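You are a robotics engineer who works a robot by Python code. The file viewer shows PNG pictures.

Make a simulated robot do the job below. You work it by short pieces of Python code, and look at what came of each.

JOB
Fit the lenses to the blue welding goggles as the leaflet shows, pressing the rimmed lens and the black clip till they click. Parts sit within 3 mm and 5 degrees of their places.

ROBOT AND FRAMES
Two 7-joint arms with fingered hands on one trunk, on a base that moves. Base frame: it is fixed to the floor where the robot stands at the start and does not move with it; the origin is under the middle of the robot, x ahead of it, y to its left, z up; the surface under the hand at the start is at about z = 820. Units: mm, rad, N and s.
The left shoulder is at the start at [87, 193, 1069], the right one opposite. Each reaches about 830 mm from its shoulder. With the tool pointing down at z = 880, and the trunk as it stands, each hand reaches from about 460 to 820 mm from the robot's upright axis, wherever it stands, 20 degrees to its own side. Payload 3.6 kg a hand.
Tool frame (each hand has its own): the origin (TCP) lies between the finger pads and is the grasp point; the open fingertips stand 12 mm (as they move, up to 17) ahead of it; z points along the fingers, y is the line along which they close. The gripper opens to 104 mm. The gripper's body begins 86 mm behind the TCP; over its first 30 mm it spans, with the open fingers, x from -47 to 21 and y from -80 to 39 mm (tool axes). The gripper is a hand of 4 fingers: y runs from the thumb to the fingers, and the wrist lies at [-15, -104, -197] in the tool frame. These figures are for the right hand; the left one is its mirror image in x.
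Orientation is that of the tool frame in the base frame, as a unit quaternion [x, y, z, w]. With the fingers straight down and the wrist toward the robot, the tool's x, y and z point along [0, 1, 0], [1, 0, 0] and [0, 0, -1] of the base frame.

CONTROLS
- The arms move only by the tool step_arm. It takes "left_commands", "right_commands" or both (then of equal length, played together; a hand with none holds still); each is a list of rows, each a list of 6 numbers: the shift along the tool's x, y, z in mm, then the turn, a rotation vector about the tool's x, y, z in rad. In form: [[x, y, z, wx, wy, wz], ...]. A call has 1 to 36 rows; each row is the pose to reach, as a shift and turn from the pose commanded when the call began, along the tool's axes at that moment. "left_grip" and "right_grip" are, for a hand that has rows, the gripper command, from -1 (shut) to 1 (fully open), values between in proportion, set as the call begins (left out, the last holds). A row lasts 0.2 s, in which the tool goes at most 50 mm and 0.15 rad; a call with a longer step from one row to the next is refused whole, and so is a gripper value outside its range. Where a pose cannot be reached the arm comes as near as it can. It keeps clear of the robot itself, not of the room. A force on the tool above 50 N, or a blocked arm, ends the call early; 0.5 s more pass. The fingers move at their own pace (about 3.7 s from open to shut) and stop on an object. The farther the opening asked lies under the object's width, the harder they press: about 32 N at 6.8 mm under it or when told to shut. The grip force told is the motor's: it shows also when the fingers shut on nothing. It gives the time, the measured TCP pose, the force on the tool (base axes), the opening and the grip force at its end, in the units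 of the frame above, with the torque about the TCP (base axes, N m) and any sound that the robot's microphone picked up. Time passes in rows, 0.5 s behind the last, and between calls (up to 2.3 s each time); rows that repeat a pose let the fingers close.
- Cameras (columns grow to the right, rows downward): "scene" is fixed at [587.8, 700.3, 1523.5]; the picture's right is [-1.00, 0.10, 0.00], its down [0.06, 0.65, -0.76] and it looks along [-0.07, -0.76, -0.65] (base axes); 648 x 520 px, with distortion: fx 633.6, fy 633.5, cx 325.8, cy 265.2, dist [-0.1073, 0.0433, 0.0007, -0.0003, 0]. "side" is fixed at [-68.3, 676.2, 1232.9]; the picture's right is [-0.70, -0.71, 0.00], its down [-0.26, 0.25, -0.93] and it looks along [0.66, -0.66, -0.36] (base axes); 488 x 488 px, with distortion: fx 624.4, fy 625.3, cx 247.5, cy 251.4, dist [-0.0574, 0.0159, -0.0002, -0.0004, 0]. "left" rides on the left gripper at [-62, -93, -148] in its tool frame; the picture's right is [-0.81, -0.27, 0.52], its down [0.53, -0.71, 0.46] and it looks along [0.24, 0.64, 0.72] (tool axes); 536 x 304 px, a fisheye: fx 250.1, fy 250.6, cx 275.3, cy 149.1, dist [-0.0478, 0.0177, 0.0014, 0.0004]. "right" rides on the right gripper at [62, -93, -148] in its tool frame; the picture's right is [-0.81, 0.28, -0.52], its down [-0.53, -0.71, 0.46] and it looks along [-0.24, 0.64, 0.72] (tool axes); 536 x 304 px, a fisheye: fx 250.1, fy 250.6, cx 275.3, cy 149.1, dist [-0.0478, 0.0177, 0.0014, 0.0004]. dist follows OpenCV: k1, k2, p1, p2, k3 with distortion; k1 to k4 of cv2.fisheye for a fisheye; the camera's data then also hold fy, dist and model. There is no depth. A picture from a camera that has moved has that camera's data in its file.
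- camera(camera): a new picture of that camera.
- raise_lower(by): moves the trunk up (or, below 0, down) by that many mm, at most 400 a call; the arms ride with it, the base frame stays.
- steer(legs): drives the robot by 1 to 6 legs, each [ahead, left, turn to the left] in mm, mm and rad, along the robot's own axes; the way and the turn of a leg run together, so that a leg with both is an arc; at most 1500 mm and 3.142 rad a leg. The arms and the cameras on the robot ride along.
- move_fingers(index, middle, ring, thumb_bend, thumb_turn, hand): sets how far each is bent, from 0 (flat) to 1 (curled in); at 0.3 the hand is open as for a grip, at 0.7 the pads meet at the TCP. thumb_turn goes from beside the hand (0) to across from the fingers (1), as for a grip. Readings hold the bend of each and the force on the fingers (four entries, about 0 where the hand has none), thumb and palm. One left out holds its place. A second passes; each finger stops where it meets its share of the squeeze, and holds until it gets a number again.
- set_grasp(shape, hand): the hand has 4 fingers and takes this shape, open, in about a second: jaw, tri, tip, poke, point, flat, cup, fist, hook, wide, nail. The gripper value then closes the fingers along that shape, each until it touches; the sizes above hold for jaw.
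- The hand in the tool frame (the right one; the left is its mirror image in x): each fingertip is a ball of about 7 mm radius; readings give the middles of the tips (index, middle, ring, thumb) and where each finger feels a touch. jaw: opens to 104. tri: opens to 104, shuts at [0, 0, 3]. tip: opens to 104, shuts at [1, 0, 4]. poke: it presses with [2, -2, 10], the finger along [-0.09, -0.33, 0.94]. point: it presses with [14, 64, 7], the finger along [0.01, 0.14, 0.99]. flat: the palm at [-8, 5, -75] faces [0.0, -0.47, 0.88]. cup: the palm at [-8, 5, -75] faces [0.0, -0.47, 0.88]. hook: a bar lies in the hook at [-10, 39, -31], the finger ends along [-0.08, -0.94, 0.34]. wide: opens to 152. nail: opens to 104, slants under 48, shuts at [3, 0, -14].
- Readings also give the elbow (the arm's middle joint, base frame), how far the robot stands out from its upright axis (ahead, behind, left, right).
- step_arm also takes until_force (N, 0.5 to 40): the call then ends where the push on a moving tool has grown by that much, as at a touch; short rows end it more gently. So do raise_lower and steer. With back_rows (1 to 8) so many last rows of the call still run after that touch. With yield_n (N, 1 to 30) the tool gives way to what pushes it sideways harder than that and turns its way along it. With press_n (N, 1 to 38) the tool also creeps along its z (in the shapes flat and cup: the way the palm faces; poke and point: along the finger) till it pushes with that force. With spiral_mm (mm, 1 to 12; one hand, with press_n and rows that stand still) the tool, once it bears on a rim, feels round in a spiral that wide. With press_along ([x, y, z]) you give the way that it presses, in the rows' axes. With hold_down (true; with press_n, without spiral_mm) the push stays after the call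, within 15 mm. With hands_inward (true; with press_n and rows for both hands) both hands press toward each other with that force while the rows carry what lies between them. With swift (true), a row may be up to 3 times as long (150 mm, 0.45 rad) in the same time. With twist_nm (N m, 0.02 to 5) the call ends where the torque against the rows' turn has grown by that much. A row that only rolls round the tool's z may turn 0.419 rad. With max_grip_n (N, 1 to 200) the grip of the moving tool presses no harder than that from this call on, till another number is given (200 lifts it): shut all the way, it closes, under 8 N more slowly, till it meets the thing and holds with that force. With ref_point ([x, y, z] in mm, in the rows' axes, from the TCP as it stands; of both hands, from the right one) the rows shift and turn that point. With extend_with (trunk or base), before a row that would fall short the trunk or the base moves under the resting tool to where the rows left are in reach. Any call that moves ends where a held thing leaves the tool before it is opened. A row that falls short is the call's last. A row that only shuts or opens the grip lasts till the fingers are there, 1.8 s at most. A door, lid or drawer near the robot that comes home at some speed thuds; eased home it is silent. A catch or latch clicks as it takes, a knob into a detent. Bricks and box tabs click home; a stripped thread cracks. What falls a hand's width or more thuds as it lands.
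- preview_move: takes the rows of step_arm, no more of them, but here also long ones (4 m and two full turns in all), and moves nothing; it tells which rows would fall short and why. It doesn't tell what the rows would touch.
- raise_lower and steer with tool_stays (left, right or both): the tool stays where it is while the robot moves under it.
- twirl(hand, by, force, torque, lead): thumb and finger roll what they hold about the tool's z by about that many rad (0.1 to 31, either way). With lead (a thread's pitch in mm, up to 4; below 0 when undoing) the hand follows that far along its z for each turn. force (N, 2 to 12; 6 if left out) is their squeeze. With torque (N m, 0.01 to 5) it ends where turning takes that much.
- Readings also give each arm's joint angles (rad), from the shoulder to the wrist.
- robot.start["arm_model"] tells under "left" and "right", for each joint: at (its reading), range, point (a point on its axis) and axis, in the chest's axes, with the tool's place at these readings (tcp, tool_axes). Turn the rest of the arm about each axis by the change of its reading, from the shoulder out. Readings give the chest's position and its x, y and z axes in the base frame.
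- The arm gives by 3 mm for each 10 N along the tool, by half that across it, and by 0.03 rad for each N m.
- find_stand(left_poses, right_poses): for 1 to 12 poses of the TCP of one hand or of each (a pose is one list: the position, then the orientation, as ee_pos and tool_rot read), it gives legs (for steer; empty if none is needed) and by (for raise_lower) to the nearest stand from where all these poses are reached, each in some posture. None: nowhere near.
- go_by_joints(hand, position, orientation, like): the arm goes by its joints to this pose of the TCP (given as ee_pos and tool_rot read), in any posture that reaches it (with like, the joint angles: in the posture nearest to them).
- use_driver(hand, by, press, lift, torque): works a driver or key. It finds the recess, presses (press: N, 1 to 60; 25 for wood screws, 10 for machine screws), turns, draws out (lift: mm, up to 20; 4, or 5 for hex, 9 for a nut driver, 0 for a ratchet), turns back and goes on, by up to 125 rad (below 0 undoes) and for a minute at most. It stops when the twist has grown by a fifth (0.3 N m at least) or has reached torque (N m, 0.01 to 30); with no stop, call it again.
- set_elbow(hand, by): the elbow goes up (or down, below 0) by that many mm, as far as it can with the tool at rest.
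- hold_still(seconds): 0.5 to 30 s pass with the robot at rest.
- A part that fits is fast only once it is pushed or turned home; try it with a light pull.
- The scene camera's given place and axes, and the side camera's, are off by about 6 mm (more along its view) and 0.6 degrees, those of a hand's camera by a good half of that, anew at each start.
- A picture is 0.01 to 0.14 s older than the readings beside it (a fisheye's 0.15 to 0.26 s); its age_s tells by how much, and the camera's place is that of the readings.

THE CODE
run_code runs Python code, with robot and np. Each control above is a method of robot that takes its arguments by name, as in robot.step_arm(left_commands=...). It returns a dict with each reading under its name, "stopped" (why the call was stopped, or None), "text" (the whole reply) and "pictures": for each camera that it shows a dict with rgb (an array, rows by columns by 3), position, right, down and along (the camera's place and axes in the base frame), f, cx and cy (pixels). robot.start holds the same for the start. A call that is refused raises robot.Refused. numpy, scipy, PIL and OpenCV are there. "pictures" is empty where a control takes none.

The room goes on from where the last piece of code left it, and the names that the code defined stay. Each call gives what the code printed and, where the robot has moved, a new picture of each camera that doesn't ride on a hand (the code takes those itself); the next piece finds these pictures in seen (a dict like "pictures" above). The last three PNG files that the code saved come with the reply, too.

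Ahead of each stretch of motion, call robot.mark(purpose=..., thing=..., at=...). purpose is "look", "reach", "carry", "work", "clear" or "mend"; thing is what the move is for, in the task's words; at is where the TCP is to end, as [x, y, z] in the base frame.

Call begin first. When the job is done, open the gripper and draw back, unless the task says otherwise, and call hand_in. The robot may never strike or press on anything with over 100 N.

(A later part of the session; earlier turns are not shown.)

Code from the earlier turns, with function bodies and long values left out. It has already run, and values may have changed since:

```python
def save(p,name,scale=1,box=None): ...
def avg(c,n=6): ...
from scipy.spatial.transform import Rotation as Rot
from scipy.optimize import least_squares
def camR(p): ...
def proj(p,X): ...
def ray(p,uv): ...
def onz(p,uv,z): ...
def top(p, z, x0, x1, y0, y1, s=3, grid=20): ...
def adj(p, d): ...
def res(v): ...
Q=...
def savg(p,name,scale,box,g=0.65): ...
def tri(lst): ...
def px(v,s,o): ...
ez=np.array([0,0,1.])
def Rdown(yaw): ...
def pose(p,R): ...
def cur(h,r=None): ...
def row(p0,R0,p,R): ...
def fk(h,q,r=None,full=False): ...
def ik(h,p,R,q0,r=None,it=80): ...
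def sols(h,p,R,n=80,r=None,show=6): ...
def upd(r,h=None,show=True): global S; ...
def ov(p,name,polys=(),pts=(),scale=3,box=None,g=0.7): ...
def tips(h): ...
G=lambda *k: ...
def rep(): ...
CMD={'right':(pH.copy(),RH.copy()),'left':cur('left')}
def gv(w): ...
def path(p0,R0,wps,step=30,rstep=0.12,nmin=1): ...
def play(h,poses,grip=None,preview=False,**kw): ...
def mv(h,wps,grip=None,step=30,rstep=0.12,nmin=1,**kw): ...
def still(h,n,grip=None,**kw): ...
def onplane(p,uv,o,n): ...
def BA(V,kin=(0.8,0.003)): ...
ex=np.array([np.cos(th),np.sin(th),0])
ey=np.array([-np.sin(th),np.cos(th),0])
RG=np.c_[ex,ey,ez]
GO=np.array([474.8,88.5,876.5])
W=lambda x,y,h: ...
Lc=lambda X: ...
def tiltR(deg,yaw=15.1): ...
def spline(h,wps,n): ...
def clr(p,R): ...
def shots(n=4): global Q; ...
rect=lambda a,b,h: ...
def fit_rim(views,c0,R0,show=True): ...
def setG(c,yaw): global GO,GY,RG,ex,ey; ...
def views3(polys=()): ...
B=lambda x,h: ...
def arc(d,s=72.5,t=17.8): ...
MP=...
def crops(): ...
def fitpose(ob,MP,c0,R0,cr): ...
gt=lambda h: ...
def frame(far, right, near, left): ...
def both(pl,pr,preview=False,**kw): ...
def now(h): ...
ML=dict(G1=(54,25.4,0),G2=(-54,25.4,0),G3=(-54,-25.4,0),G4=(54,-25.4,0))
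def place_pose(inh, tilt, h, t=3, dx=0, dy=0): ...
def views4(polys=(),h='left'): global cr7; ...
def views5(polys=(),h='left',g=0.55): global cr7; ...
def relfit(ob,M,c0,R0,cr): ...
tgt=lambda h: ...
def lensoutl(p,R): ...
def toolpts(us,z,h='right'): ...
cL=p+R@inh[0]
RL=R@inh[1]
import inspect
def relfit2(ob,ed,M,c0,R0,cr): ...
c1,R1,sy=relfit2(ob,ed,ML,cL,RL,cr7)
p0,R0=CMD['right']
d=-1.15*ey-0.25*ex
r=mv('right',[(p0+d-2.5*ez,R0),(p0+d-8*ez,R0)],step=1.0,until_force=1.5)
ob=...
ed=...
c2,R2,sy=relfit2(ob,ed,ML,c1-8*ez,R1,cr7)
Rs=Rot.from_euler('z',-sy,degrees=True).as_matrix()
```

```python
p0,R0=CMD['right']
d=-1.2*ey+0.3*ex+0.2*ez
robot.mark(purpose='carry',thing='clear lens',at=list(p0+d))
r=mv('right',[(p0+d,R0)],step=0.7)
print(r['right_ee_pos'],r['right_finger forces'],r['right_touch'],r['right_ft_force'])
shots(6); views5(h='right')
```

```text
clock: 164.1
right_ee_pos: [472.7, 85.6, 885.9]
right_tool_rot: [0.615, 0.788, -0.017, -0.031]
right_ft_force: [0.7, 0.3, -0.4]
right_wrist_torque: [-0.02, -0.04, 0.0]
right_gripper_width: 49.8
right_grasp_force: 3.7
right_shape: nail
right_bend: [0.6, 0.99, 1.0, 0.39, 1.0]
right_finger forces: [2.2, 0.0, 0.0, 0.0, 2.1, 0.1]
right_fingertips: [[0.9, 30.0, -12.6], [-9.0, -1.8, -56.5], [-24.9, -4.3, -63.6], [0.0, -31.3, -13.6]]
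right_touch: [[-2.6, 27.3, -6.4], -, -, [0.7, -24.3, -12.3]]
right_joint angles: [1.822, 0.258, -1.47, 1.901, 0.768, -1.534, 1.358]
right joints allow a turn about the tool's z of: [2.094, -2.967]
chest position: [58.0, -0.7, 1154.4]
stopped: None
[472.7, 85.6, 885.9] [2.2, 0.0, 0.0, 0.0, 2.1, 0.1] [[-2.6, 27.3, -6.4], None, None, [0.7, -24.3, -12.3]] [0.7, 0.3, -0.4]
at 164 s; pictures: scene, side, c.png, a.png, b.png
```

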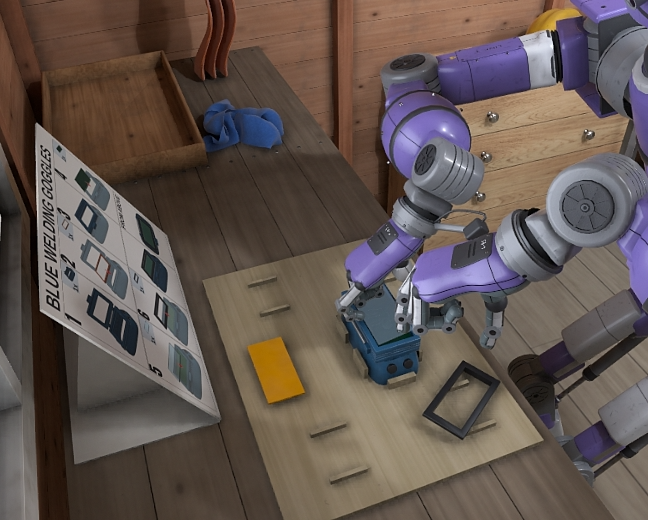

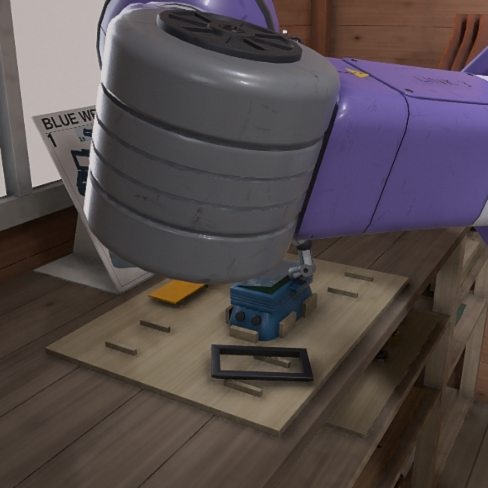

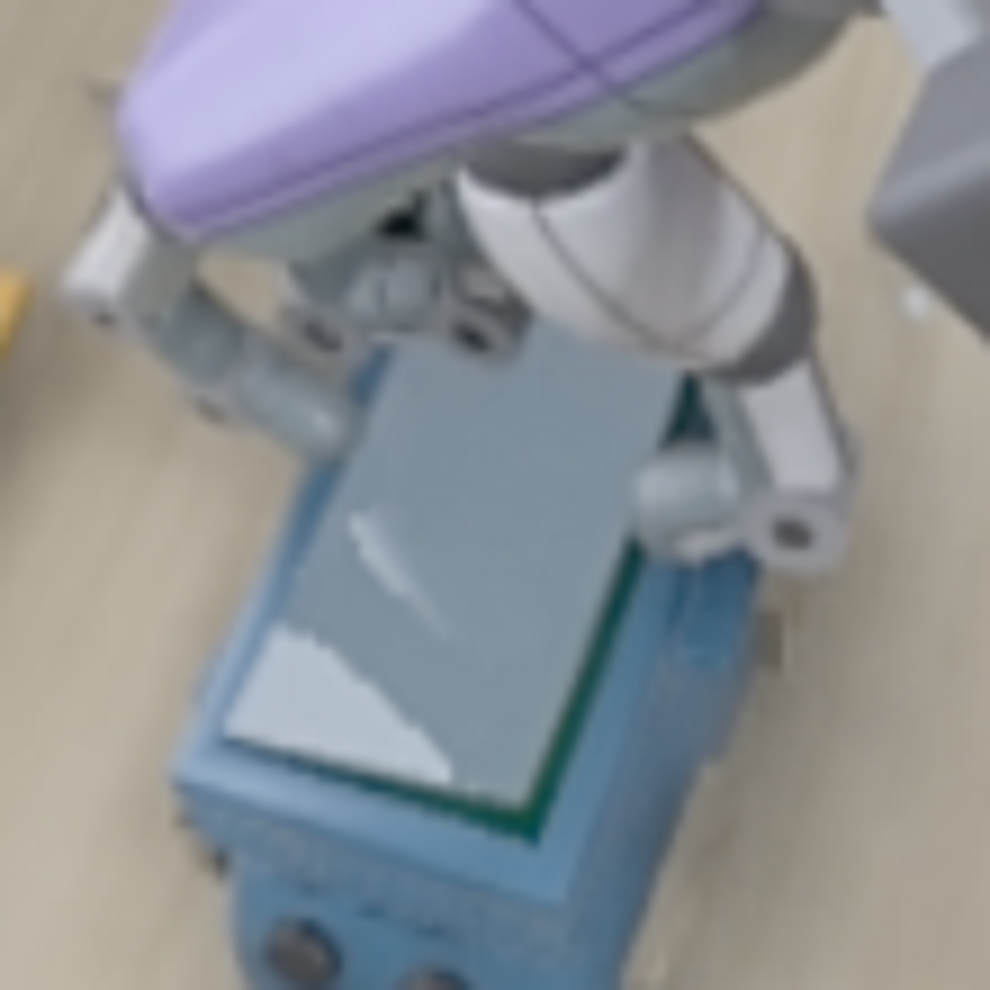

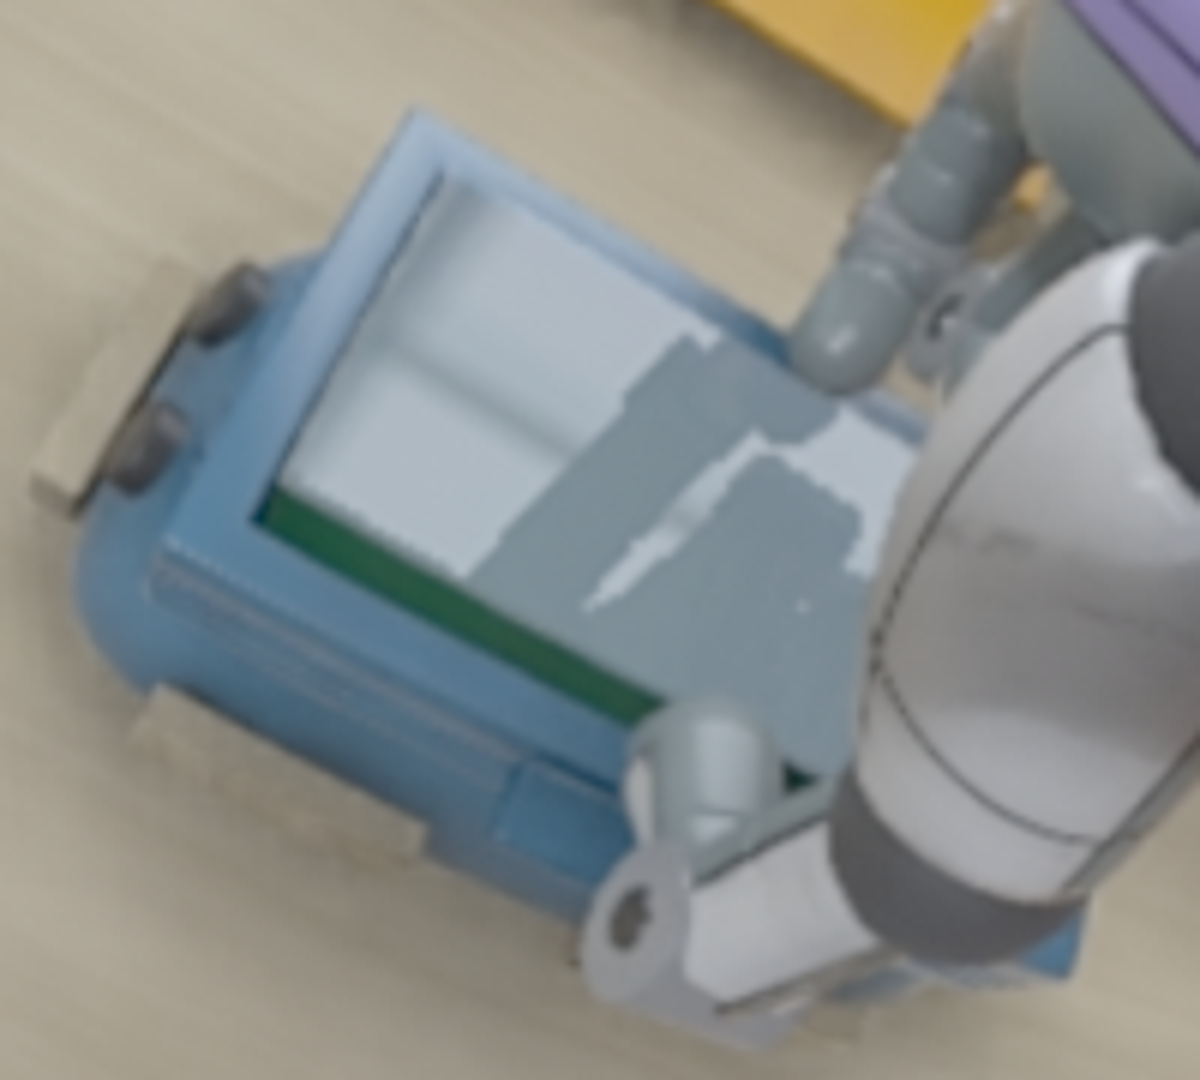

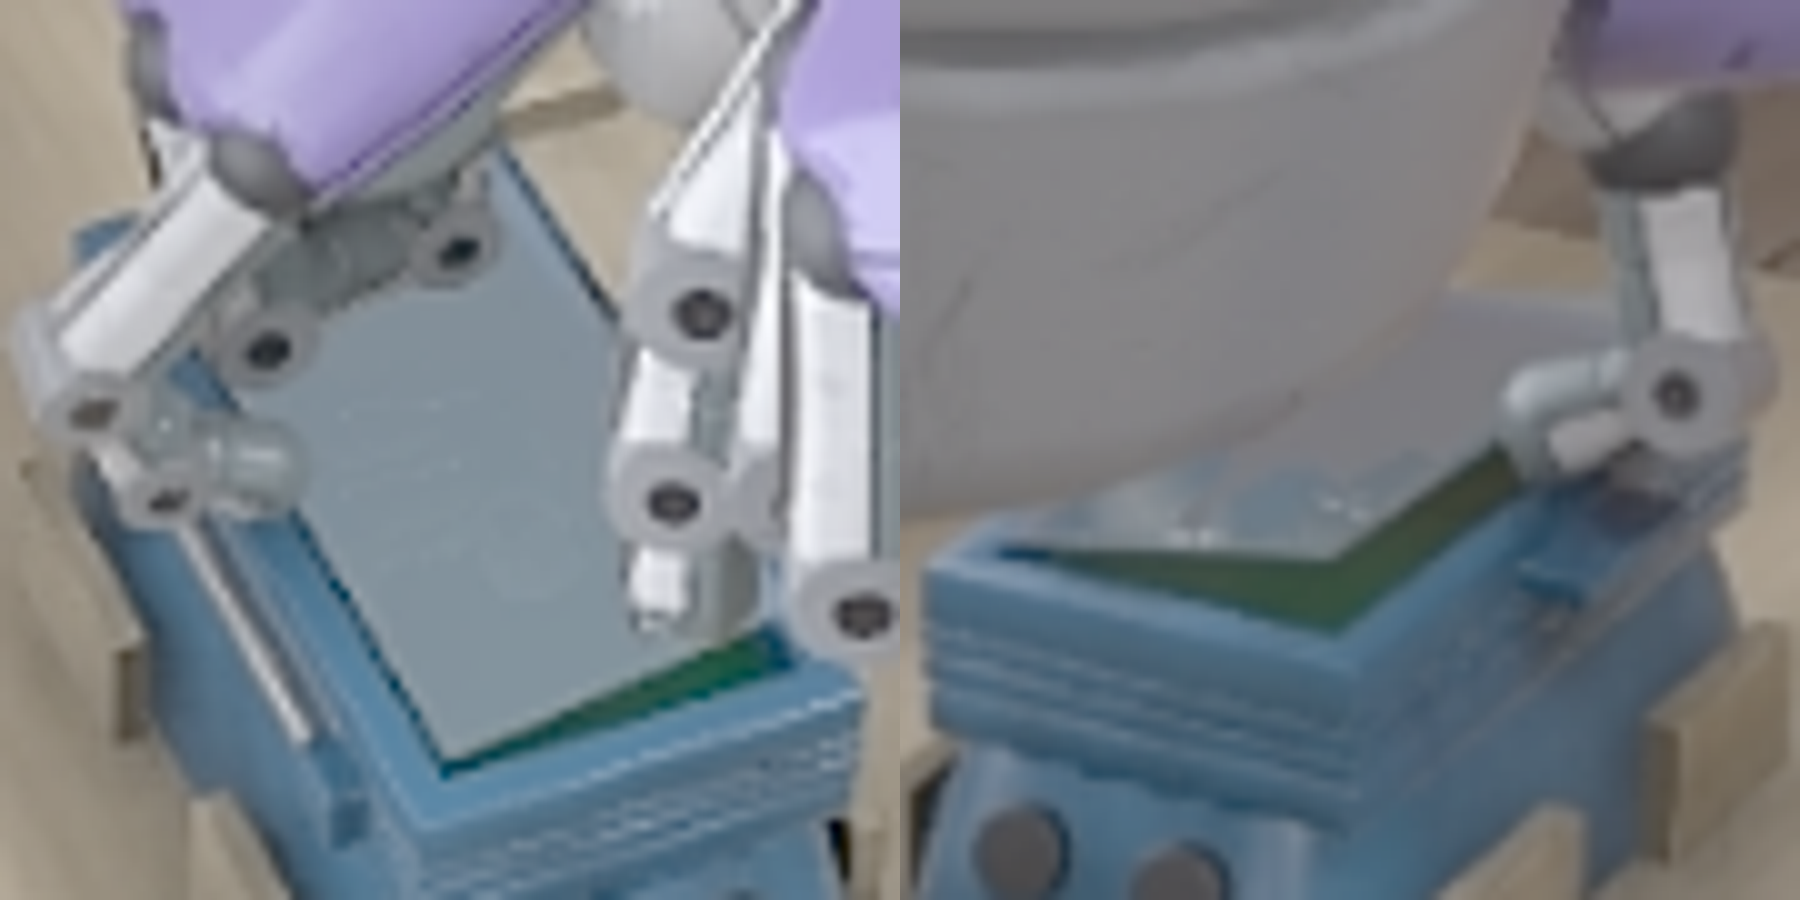

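```python
ob={'left':{'iFL':(222,742),'iNL':(540,843),'oFL':(170,772),'G1':(221,737),'G4':(526,812)},
'right':{'oFL':(413,105),'iNL':(249,521),'G1':(453,165),'G4':(277,483)},
'scene':{'iFL':(445,778),'iNL':(797,668),'G1':(447,763)},
'side':{'iFL':(990,557),'iNL':(1333,635),'G4':(1334,562)}}
ed={'left':{('G4','G3'):[(665,440),(686,375),(628,545)],('iNL','iNR'):[(647,545),(701,385)],('G1','G2'):[(387,365),(332,487)]},
'right':{('G4','G3'):[(665,698),(790,765),(815,778)],('iNL','iNR'):[(632,727)],('G1','G2'):[(790,368)]},
'scene':{('G1','G2'):[(300,522),(200,350)],('iFL','iFR'):[(300,530),(188,335)],('G4','G3'):[(493,158),(612,335)]},
'side':{('G4','G3'):[(1499,443)],('iNL','iNR'):[(1600,425)]}}
c3,R3,sy=relfit2(ob,ed,ML,c2,R2,cr7)
Rs=Rot.from_euler('z',-sy,degrees=True).as_matrix()
print(Rs@Lc(c3))
for k in ['G1','G2','G3','G4']: print(k,Rs@Lc(c3+R3@np.array(ML[k],float)))
```

```text
rms px 0.3630777968612733 seat yaw 0.13275527529553058 {'left': array([ 0.6, -0.2, -2.4]), 'right': array([ 1.7,  2.4, -4. ]), 'scene': array([ 0.4, -0.6, -0.5]), 'side': array([ 0. ,  0. , -0.4])}
[ 0.198 -0.126 17.73 ]
G1 [25.674 53.777 15.157]
G2 [ 25.105 -54.213  13.805]
G3 [-25.277 -54.029  20.303]
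G4 [-24.709  53.961  21.655]
at 164 s; pictures: none, as the robot has not moved
```

```python
p0,R0=CMD['right']
p1=p0-0.3*ex
robot.mark(purpose='clear',thing='clear lens',at=list(p1+2*ez))
r=play('right',[(p1,R0),(p1,R0),(p1+1*ez,R0),(p1+2*ez,R0)],grip=gv(52.5))
shots(6); views5(h='right')
```

```text
clock: 165.3
right_ee_pos: [472.9, 85.8, 889.6]
right_tool_rot: [0.615, 0.788, -0.017, -0.031]
right_ft_force: [-1.0, -0.3, 0.3]
right_wrist_torque: [0.0, -0.01, -0.01]
right_gripper_width: 52.5
right_grasp_force: 0.0
right_shape: nail
right_bend: [0.58, 0.99, 1.0, 0.38, 1.0]
right_finger forces: [0.6, 0.0, 0.0, 0.0, 0.0, 0.0]
right_fingertips: [[0.1, 32.3, -9.9], [-9.0, -1.8, -56.5], [-24.9, -4.3, -63.6], [0.2, -31.7, -11.9]]
right_touch: [[4.3, 29.9, -1.7], -, -, -]
right_joint angles: [1.826, 0.258, -1.466, 1.904, 0.773, -1.539, 1.358]
right joints allow a turn about the tool's z of: [2.094, -2.967]
chest position: [57.9, -0.7, 1154.4]
stopped: None
at 165 s; pictures: scene, side, c.png, a.png, b.png
```

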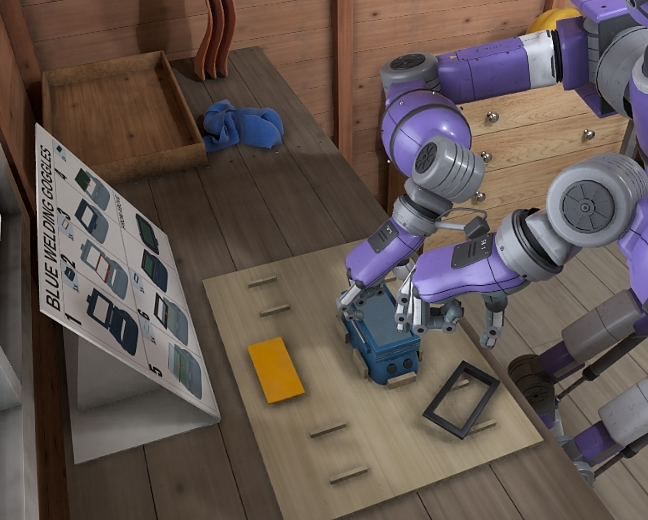

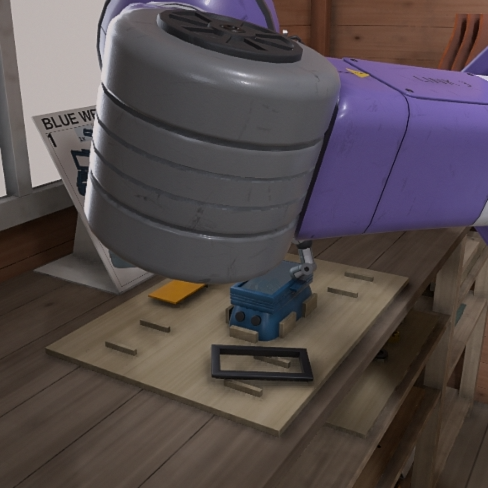

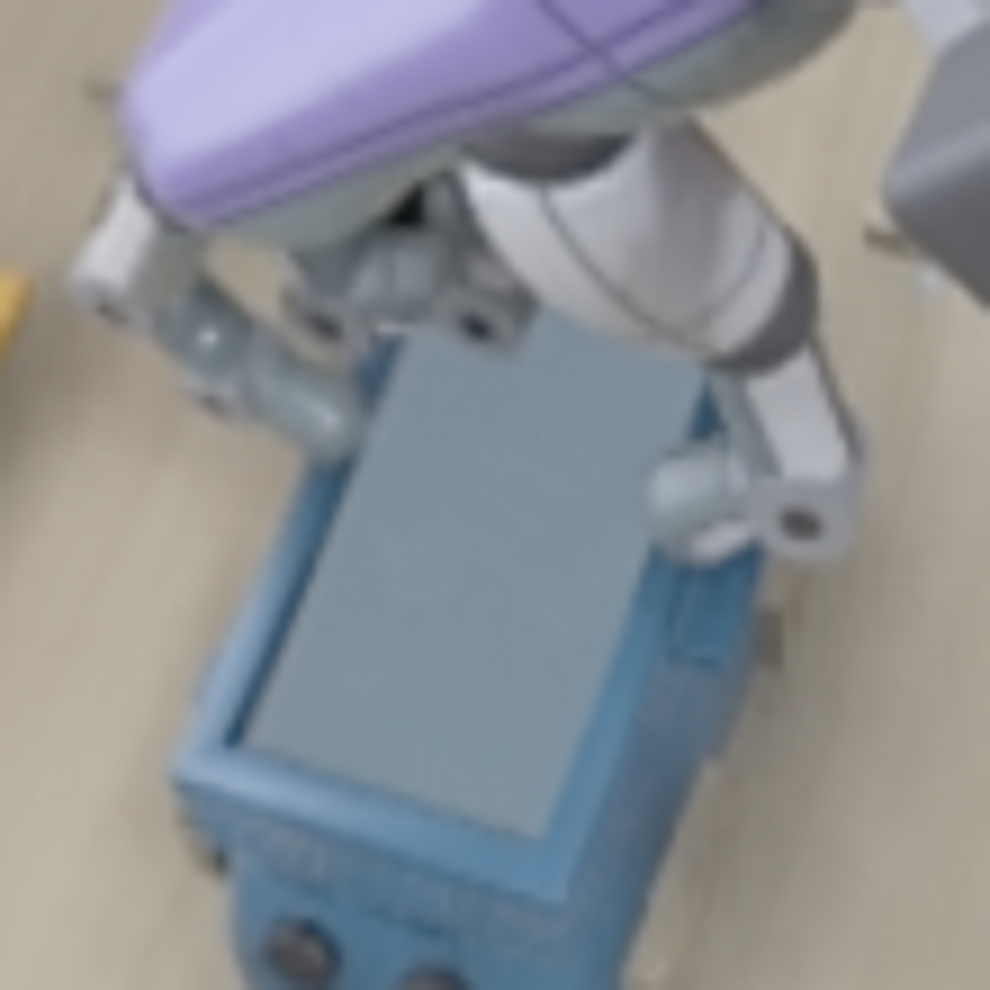

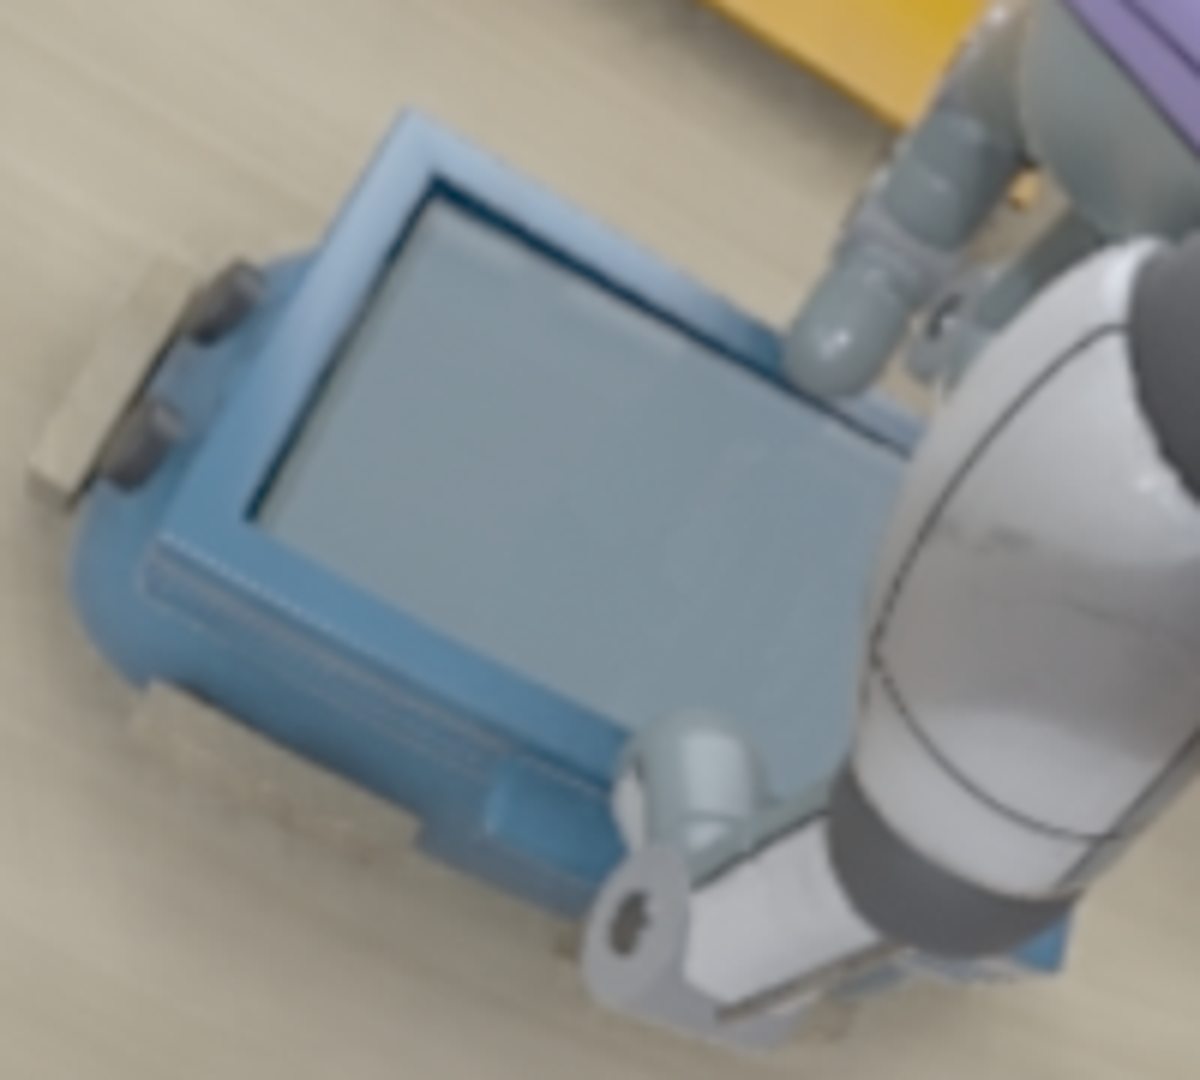

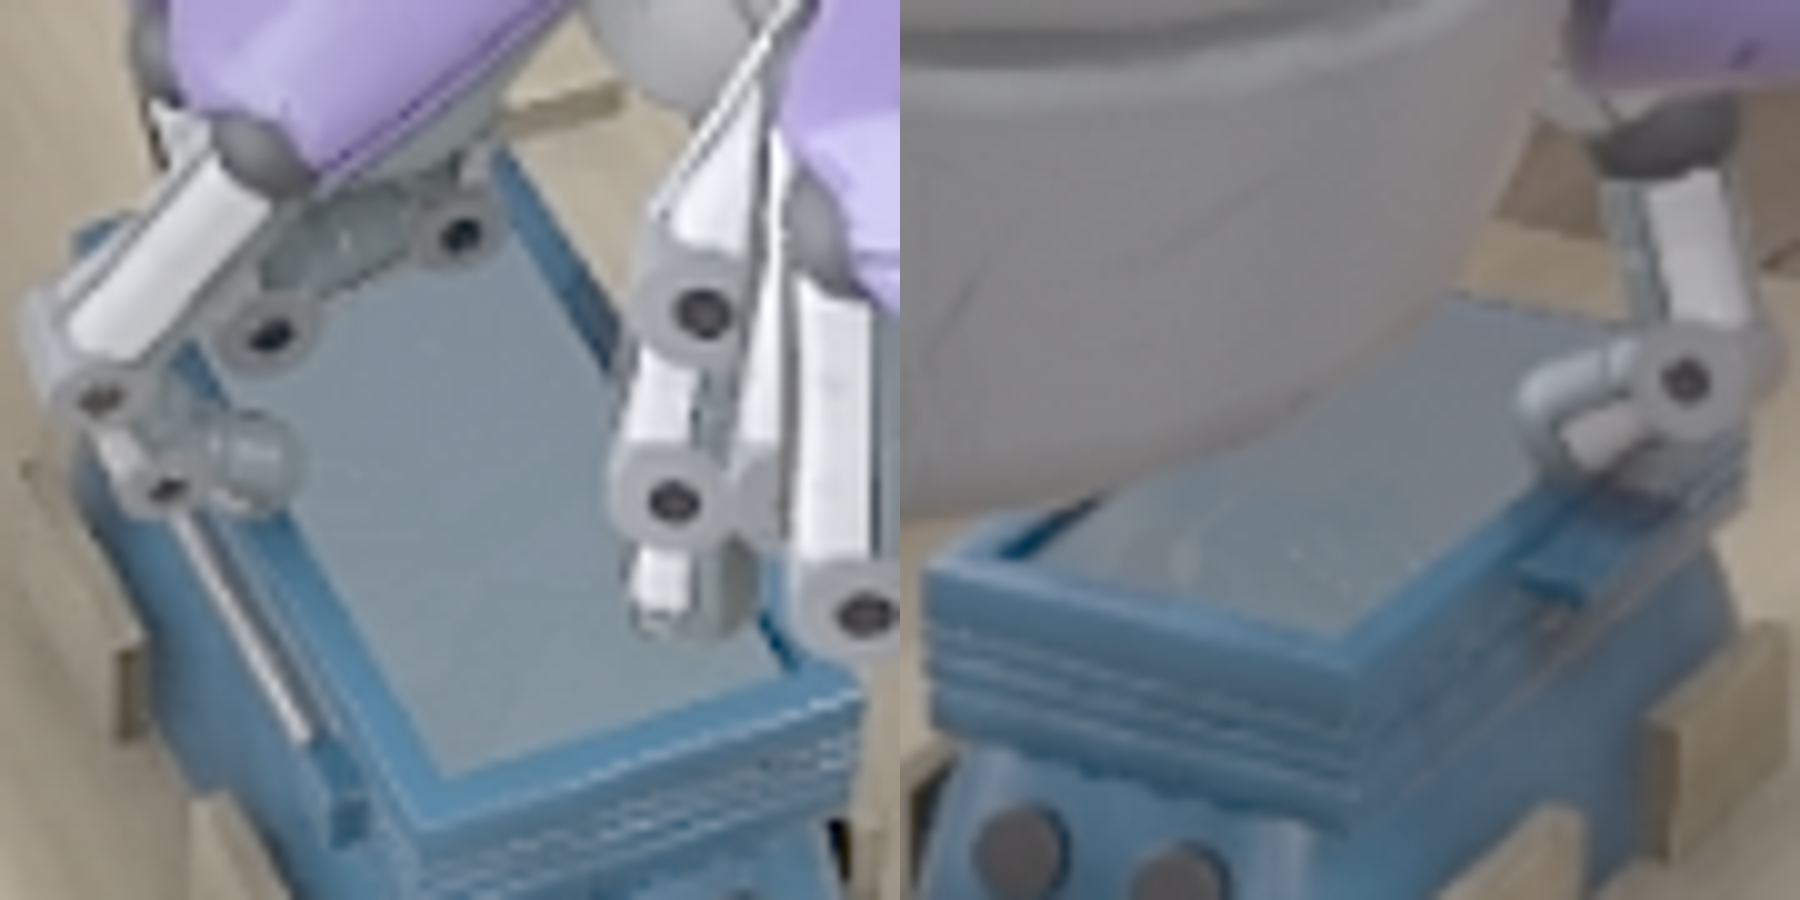

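```python
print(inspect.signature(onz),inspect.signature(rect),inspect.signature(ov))
q=dict(Q['side']); q['position']=q['position']+[0,0,-0.4]
u=proj(q,W(0,-56,12)).round().astype(int)
ov(q,'a.png',[],[],24,(u[0]-22,u[1]-14,u[0]+22,u[1]+14),0.5)
ov(q,'b.png',[rect(32,61.5,12),rect(25.8,54.4,12)],[],24,(u[0]-22,u[1]-14,u[0]+22,u[1]+14),0.5)
print(u)
for uu in [(1447,305),(1610,340)]: print(Lc(onz(q,px(uu,*cr7['side']),GO[2]+13)))
for uu in [(1447,288),(1615,325)]: print(Lc(onz(q,px(uu,*cr7['side']),GO[2]+12)))
```

```text
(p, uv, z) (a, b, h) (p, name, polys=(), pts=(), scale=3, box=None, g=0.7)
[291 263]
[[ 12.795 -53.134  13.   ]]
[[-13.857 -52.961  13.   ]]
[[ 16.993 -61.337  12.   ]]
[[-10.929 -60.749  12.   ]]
at 165 s; pictures: a.png, b.png
```

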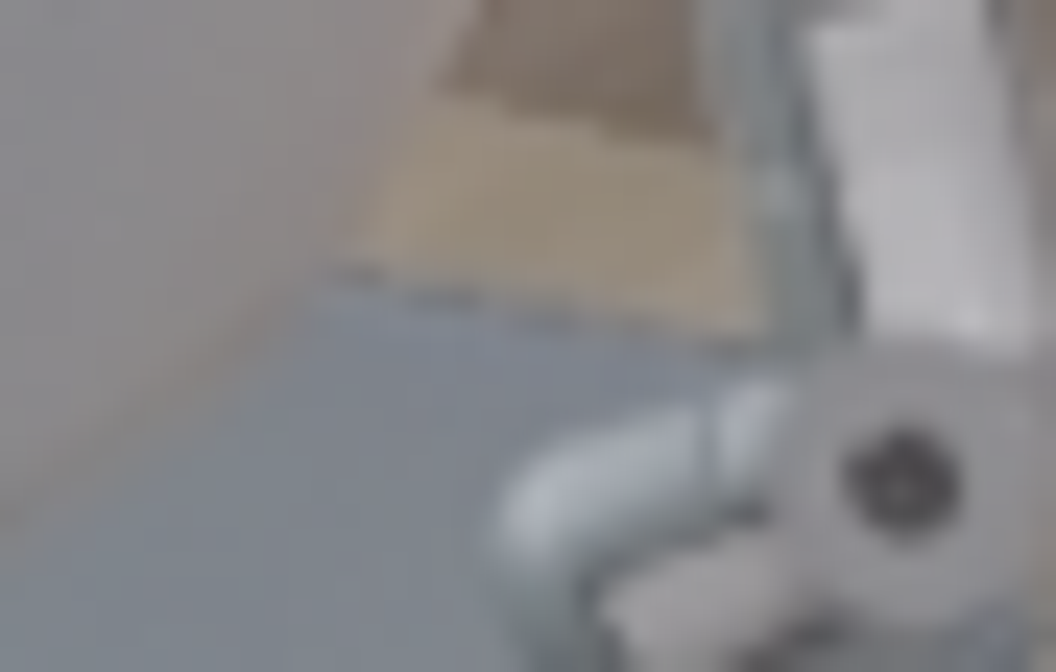

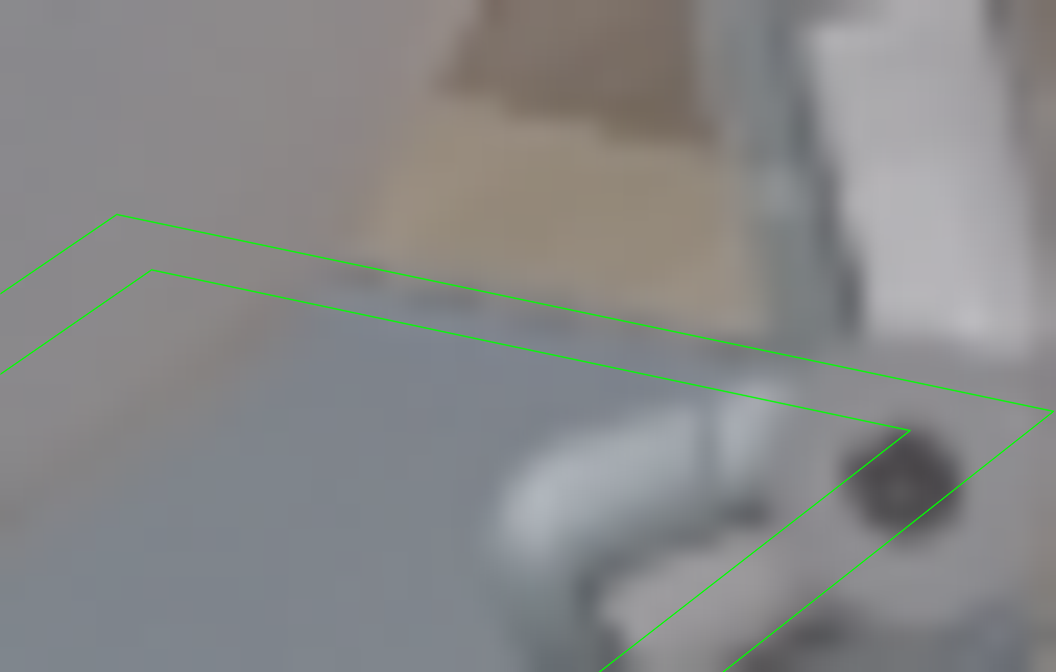

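```python
p0,R0=CMD['right']
pn=p0-19*ex-62.2*ey+3*ez
robot.mark(purpose='mend',thing='clear lens',at=list(pn))
poses=[(p0+5*ez-0.5*ex-2*ey,R0),(p0+8*ez-5*ex-16*ey,R0),(p0+9*ez-11*ex-36*ey,R0),(p0+7*ez-17*ex-55*ey,R0),(pn+1.5*ez,R0),(pn,R0)]
r=play('right',poses)
shots(6); views5(h='right')
print([Lc(t) for t in tips('right')])
```

```text
clock: 166.9
right_ee_pos: [469.3, 20.4, 890.2]
right_tool_rot: [0.615, 0.788, -0.018, -0.031]
right_ft_force: [0.4, -0.3, -1.0]
right_wrist_torque: [0.01, -0.02, -0.01]
right_gripper_width: 53.1
right_grasp_force: 0.0
right_shape: nail
right_bend: [0.56, 0.93, 0.95, 0.38, 1.0]
right_finger forces: [0.0, 0.0, 0.0, 0.1, 0.1, 0.0]
right_fingertips: [[-0.4, 32.6, -10.3], [-9.0, -1.9, -47.1], [-24.6, -7.1, -57.3], [0.6, -34.3, -10.4]]
right_joint angles: [1.812, 0.473, -1.442, 2.065, 0.796, -1.508, 1.311]
right joints allow a turn about the tool's z of: [1.92, -3.84]
chest position: [57.5, -0.4, 1155.1]
stopped: None
[array([ 10.144, -65.565,  21.796]), array([-22.01 , -74.593,  60.565]), array([-26.822, -90.379,  70.668]), array([-56.572, -63.415,  26.369])]
at 167 s; pictures: scene, side, c.png, a.png, b.png
```

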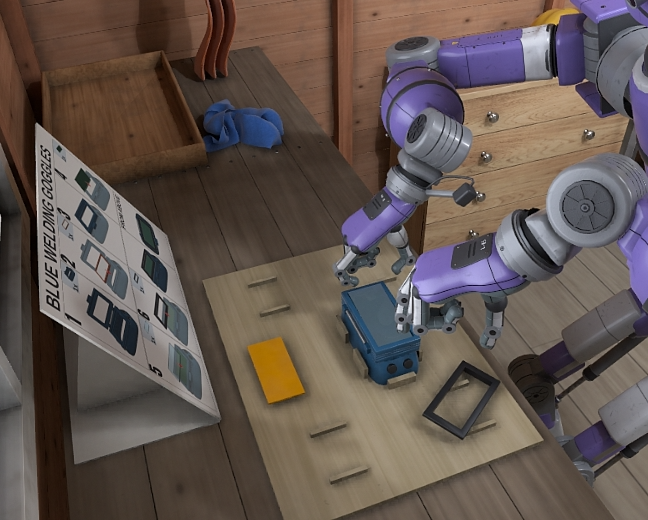

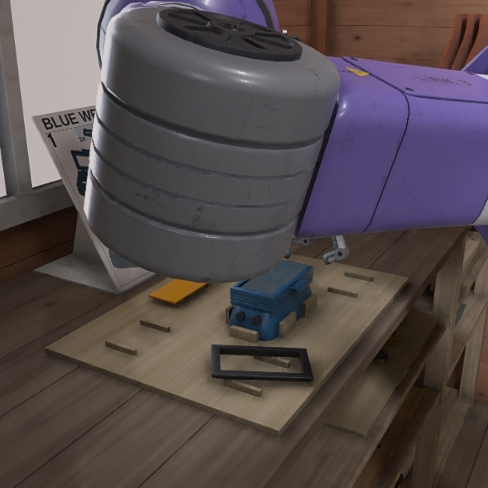

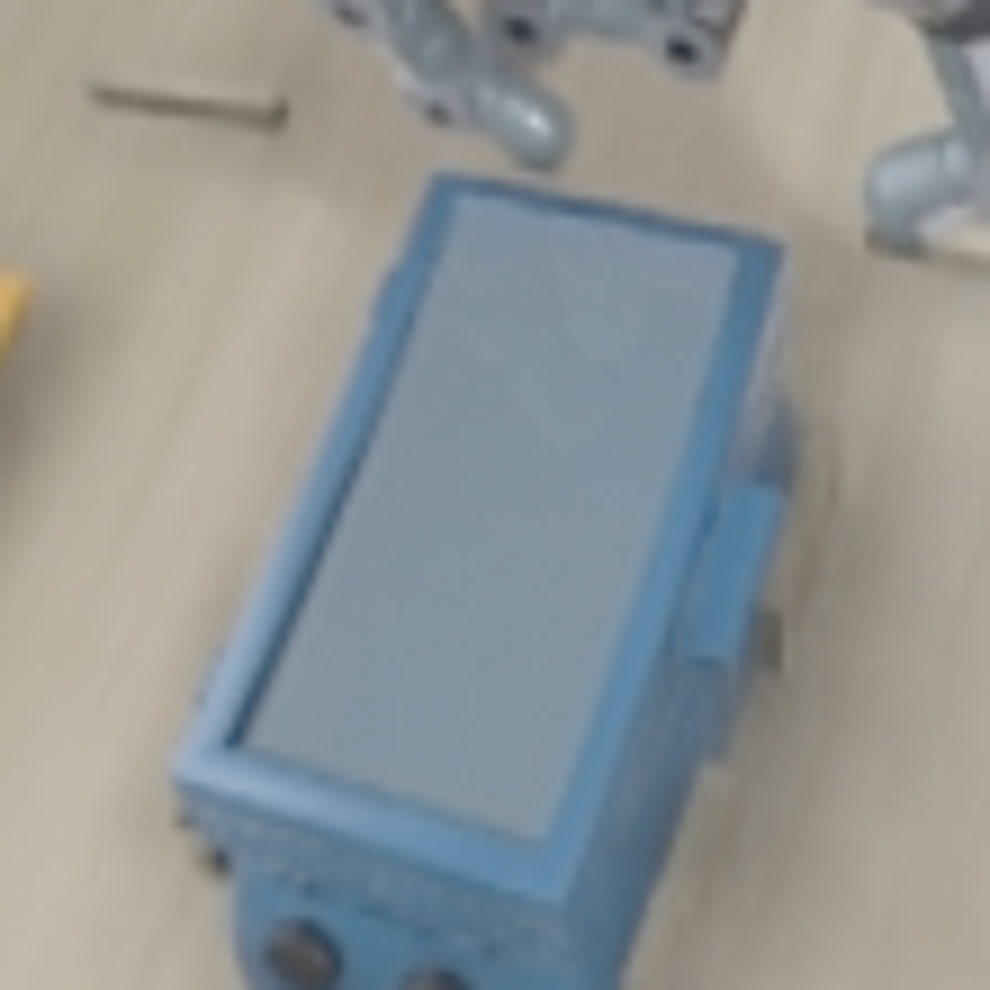

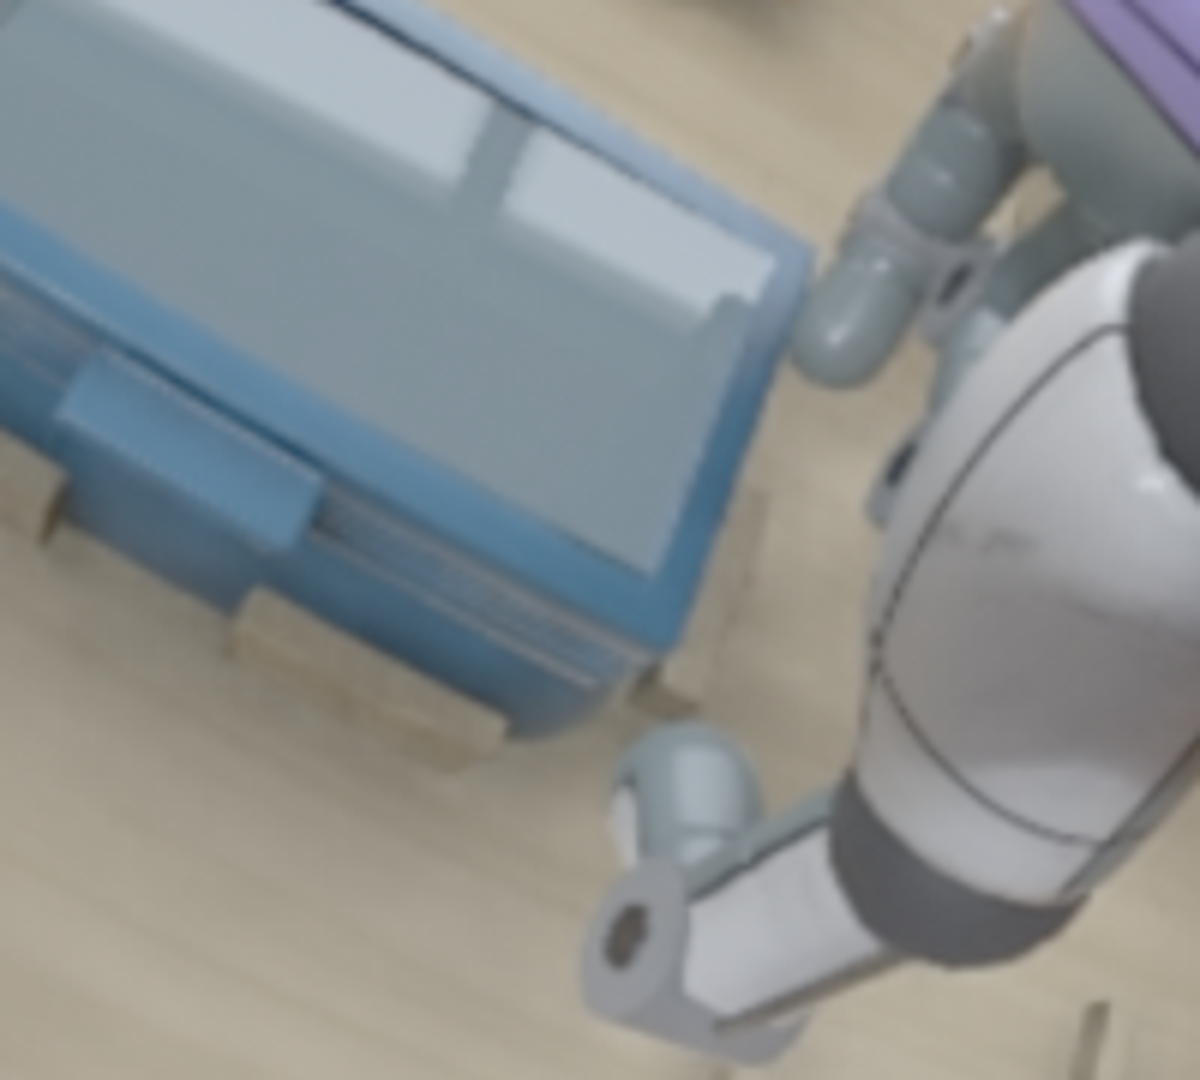

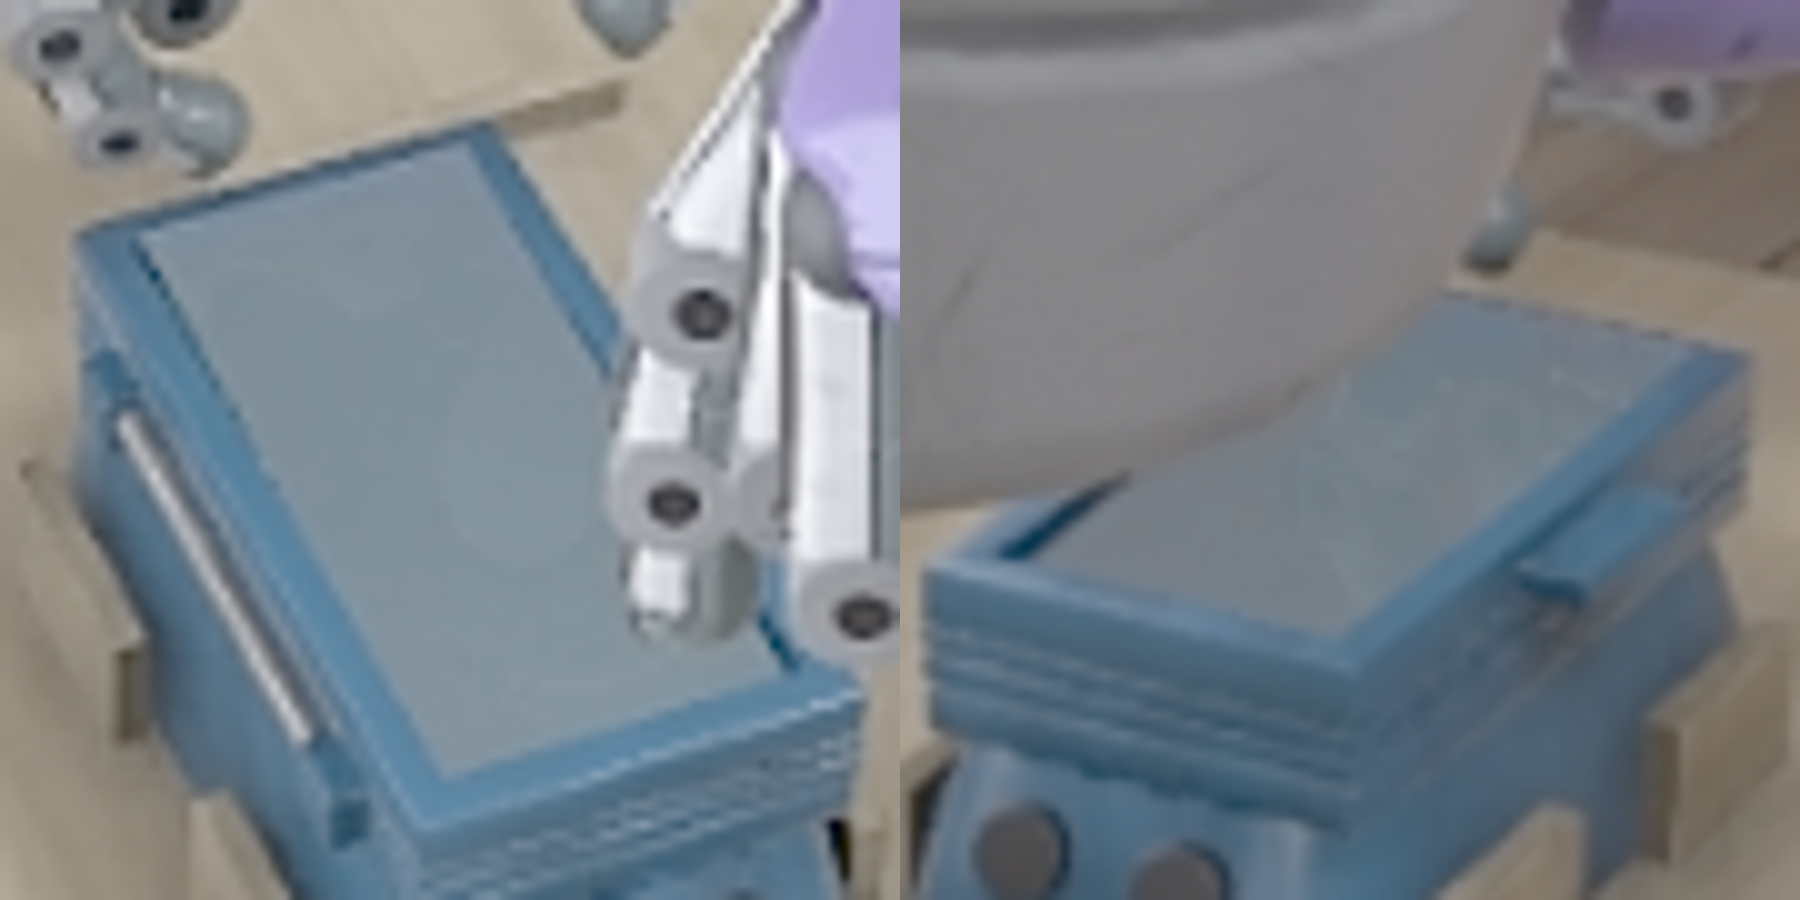

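```python
def reltri(ob,cr,X0):
    cs=list(ob); ks=sorted({k for c in cs for k in ob[c] if k not in MP})
    def f(x):
        r=[]
        for i,c in enumerate(cs):
            q=dict(Q[c]);q['position']=q['position']+x[3*i:3*i+3]
            for k,u in ob[c].items():
                X=W(*MP[k]) if k in MP else W(*x[3*len(cs)+3*ks.index(k):][:3])
                r+=list((proj(q,X)-px(u,*cr[c]))/0.4)
        return np.r_[r,x[:3*len(cs)]/1.5]
    s=least_squares(f,np.r_[np.zeros(3*len(cs)),np.tile(X0,len(ks))])
    print('rms',np.sqrt(np.mean(s.fun**2))*0.4)
    return {k:s.x[3*len(cs)+3*i:][:3].round(2) for i,k in enumerate(ks)}
ob={'scene':{'oFR':(75,233),'oNR':(488,119),'iFL':(445,778),'ball':(203,119),'g2':(138,238),'g3':(467,141),'nail':(205,174)},
'left':{'oFR':(436,173),'oNR':(783,243),'iFL':(222,742),'iNL':(540,843),'ball':(535,128),'g2':(460,195),'g3':(741,253)},
'right':{'oFR':(817,245),'oNR':(666,656),'ball':(842,340),'g2':(779,258),'g3':(650,577)},
'side':{'oNR':(1755,355),'iFL':(990,557),'iNL':(1333,635),'g3':(1695,353),'nail':(1488,270)}}
print(reltri(ob,cr7,[0,-55,14]))
```

```text
rms 0.3544297197240753
{'ball': array([ 11.83, -64.99,  23.93]), 'g2': array([ 25.8 , -56.18,  13.6 ]), 'g3': array([-25.99, -55.41,  14.18]), 'nail': array([ 11.89, -63.35,  15.31])}
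at 167 s; pictures: none, as the robot has not moved
```

```python
p0,R0=CMD['right']
pa=p0+2.2*ey-5*ex-1*ez
robot.mark(purpose='mend',thing='clear lens',at=list(pa-2.5*ez+4.3*ey))
r=play('right',[(pa,R0)]+[(pa-0.7*i*ez,R0) for i in range(1,7)],until_force=1.5)
print(Lc(cur('right')[0]),[Lc(t) for t in tips('right')][0])
if r['stopped'] and r['right_touch'][0] is not None:
    p0,R0=CMD['right']
    r=play('right',[(p0+1.1*i*ey,R0) for i in range(1,5)])
shots(6); views5(h='right')
```

```text
clock: 168.4
right_ee_pos: [464.6, 21.8, 889.0]
right_tool_rot: [0.615, 0.788, -0.017, -0.031]
right_ft_force: [0.4, 0.3, 0.8]
right_wrist_torque: [-0.01, -0.02, -0.02]
right_gripper_width: 53.0
right_grasp_force: 0.1
right_shape: nail
right_bend: [0.56, 0.93, 0.95, 0.38, 1.0]
right_finger forces: [0.4, 0.0, 0.1, 0.0, 0.0, 0.1]
right_fingertips: [[0.0, 32.9, -10.7], [-9.0, -1.9, -47.1], [-24.6, -7.1, -57.3], [0.6, -34.3, -10.4]]
right_touch: [[4.0, 30.9, -2.0], -, -, -]
right_joint angles: [1.803, 0.469, -1.447, 2.077, 0.784, -1.518, 1.326]
right joints allow a turn about the tool's z of: [1.92, -3.84]
chest position: [57.4, -0.4, 1155.1]
stopped in row 5 (right hand): the force on the tool changed by as much as was asked; the commanded pose now lies on the row's line, as far along as the tool got
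stopped: stopped in row 5 (right hand): the force on the tool changed by as much as was asked; the commanded pose now lies on the row's line, as far along as the tool got
[-27.223 -61.74   12.5  ] [  6.291 -62.618  21.038]
clock: 169.4
right_ee_pos: [463.6, 26.2, 888.2]
right_tool_rot: [0.615, 0.788, -0.018, -0.031]
right_ft_force: [-0.3, -0.2, -0.2]
right_wrist_torque: [-0.01, 0.0, 0.01]
right_gripper_width: 53.0
right_grasp_force: 0.1
right_shape: nail
right_bend: [0.56, 0.93, 0.95, 0.38, 1.0]
right_finger forces: [0.0, 0.1, 0.0, 0.1, 0.1, 0.1]
right_fingertips: [[0.0, 34.3, -10.9], [-9.0, -1.9, -47.1], [-24.6, -7.1, -57.3], [0.6, -34.3, -10.4]]
right_joint angles: [1.803, 0.452, -1.447, 2.07, 0.782, -1.525, 1.332]
right joints allow a turn about the tool's z of: [1.92, -3.84]
chest position: [57.5, -0.3, 1155.1]
stopped: None
at 169 s; pictures: scene, side, c.png, a.png, b.png
```

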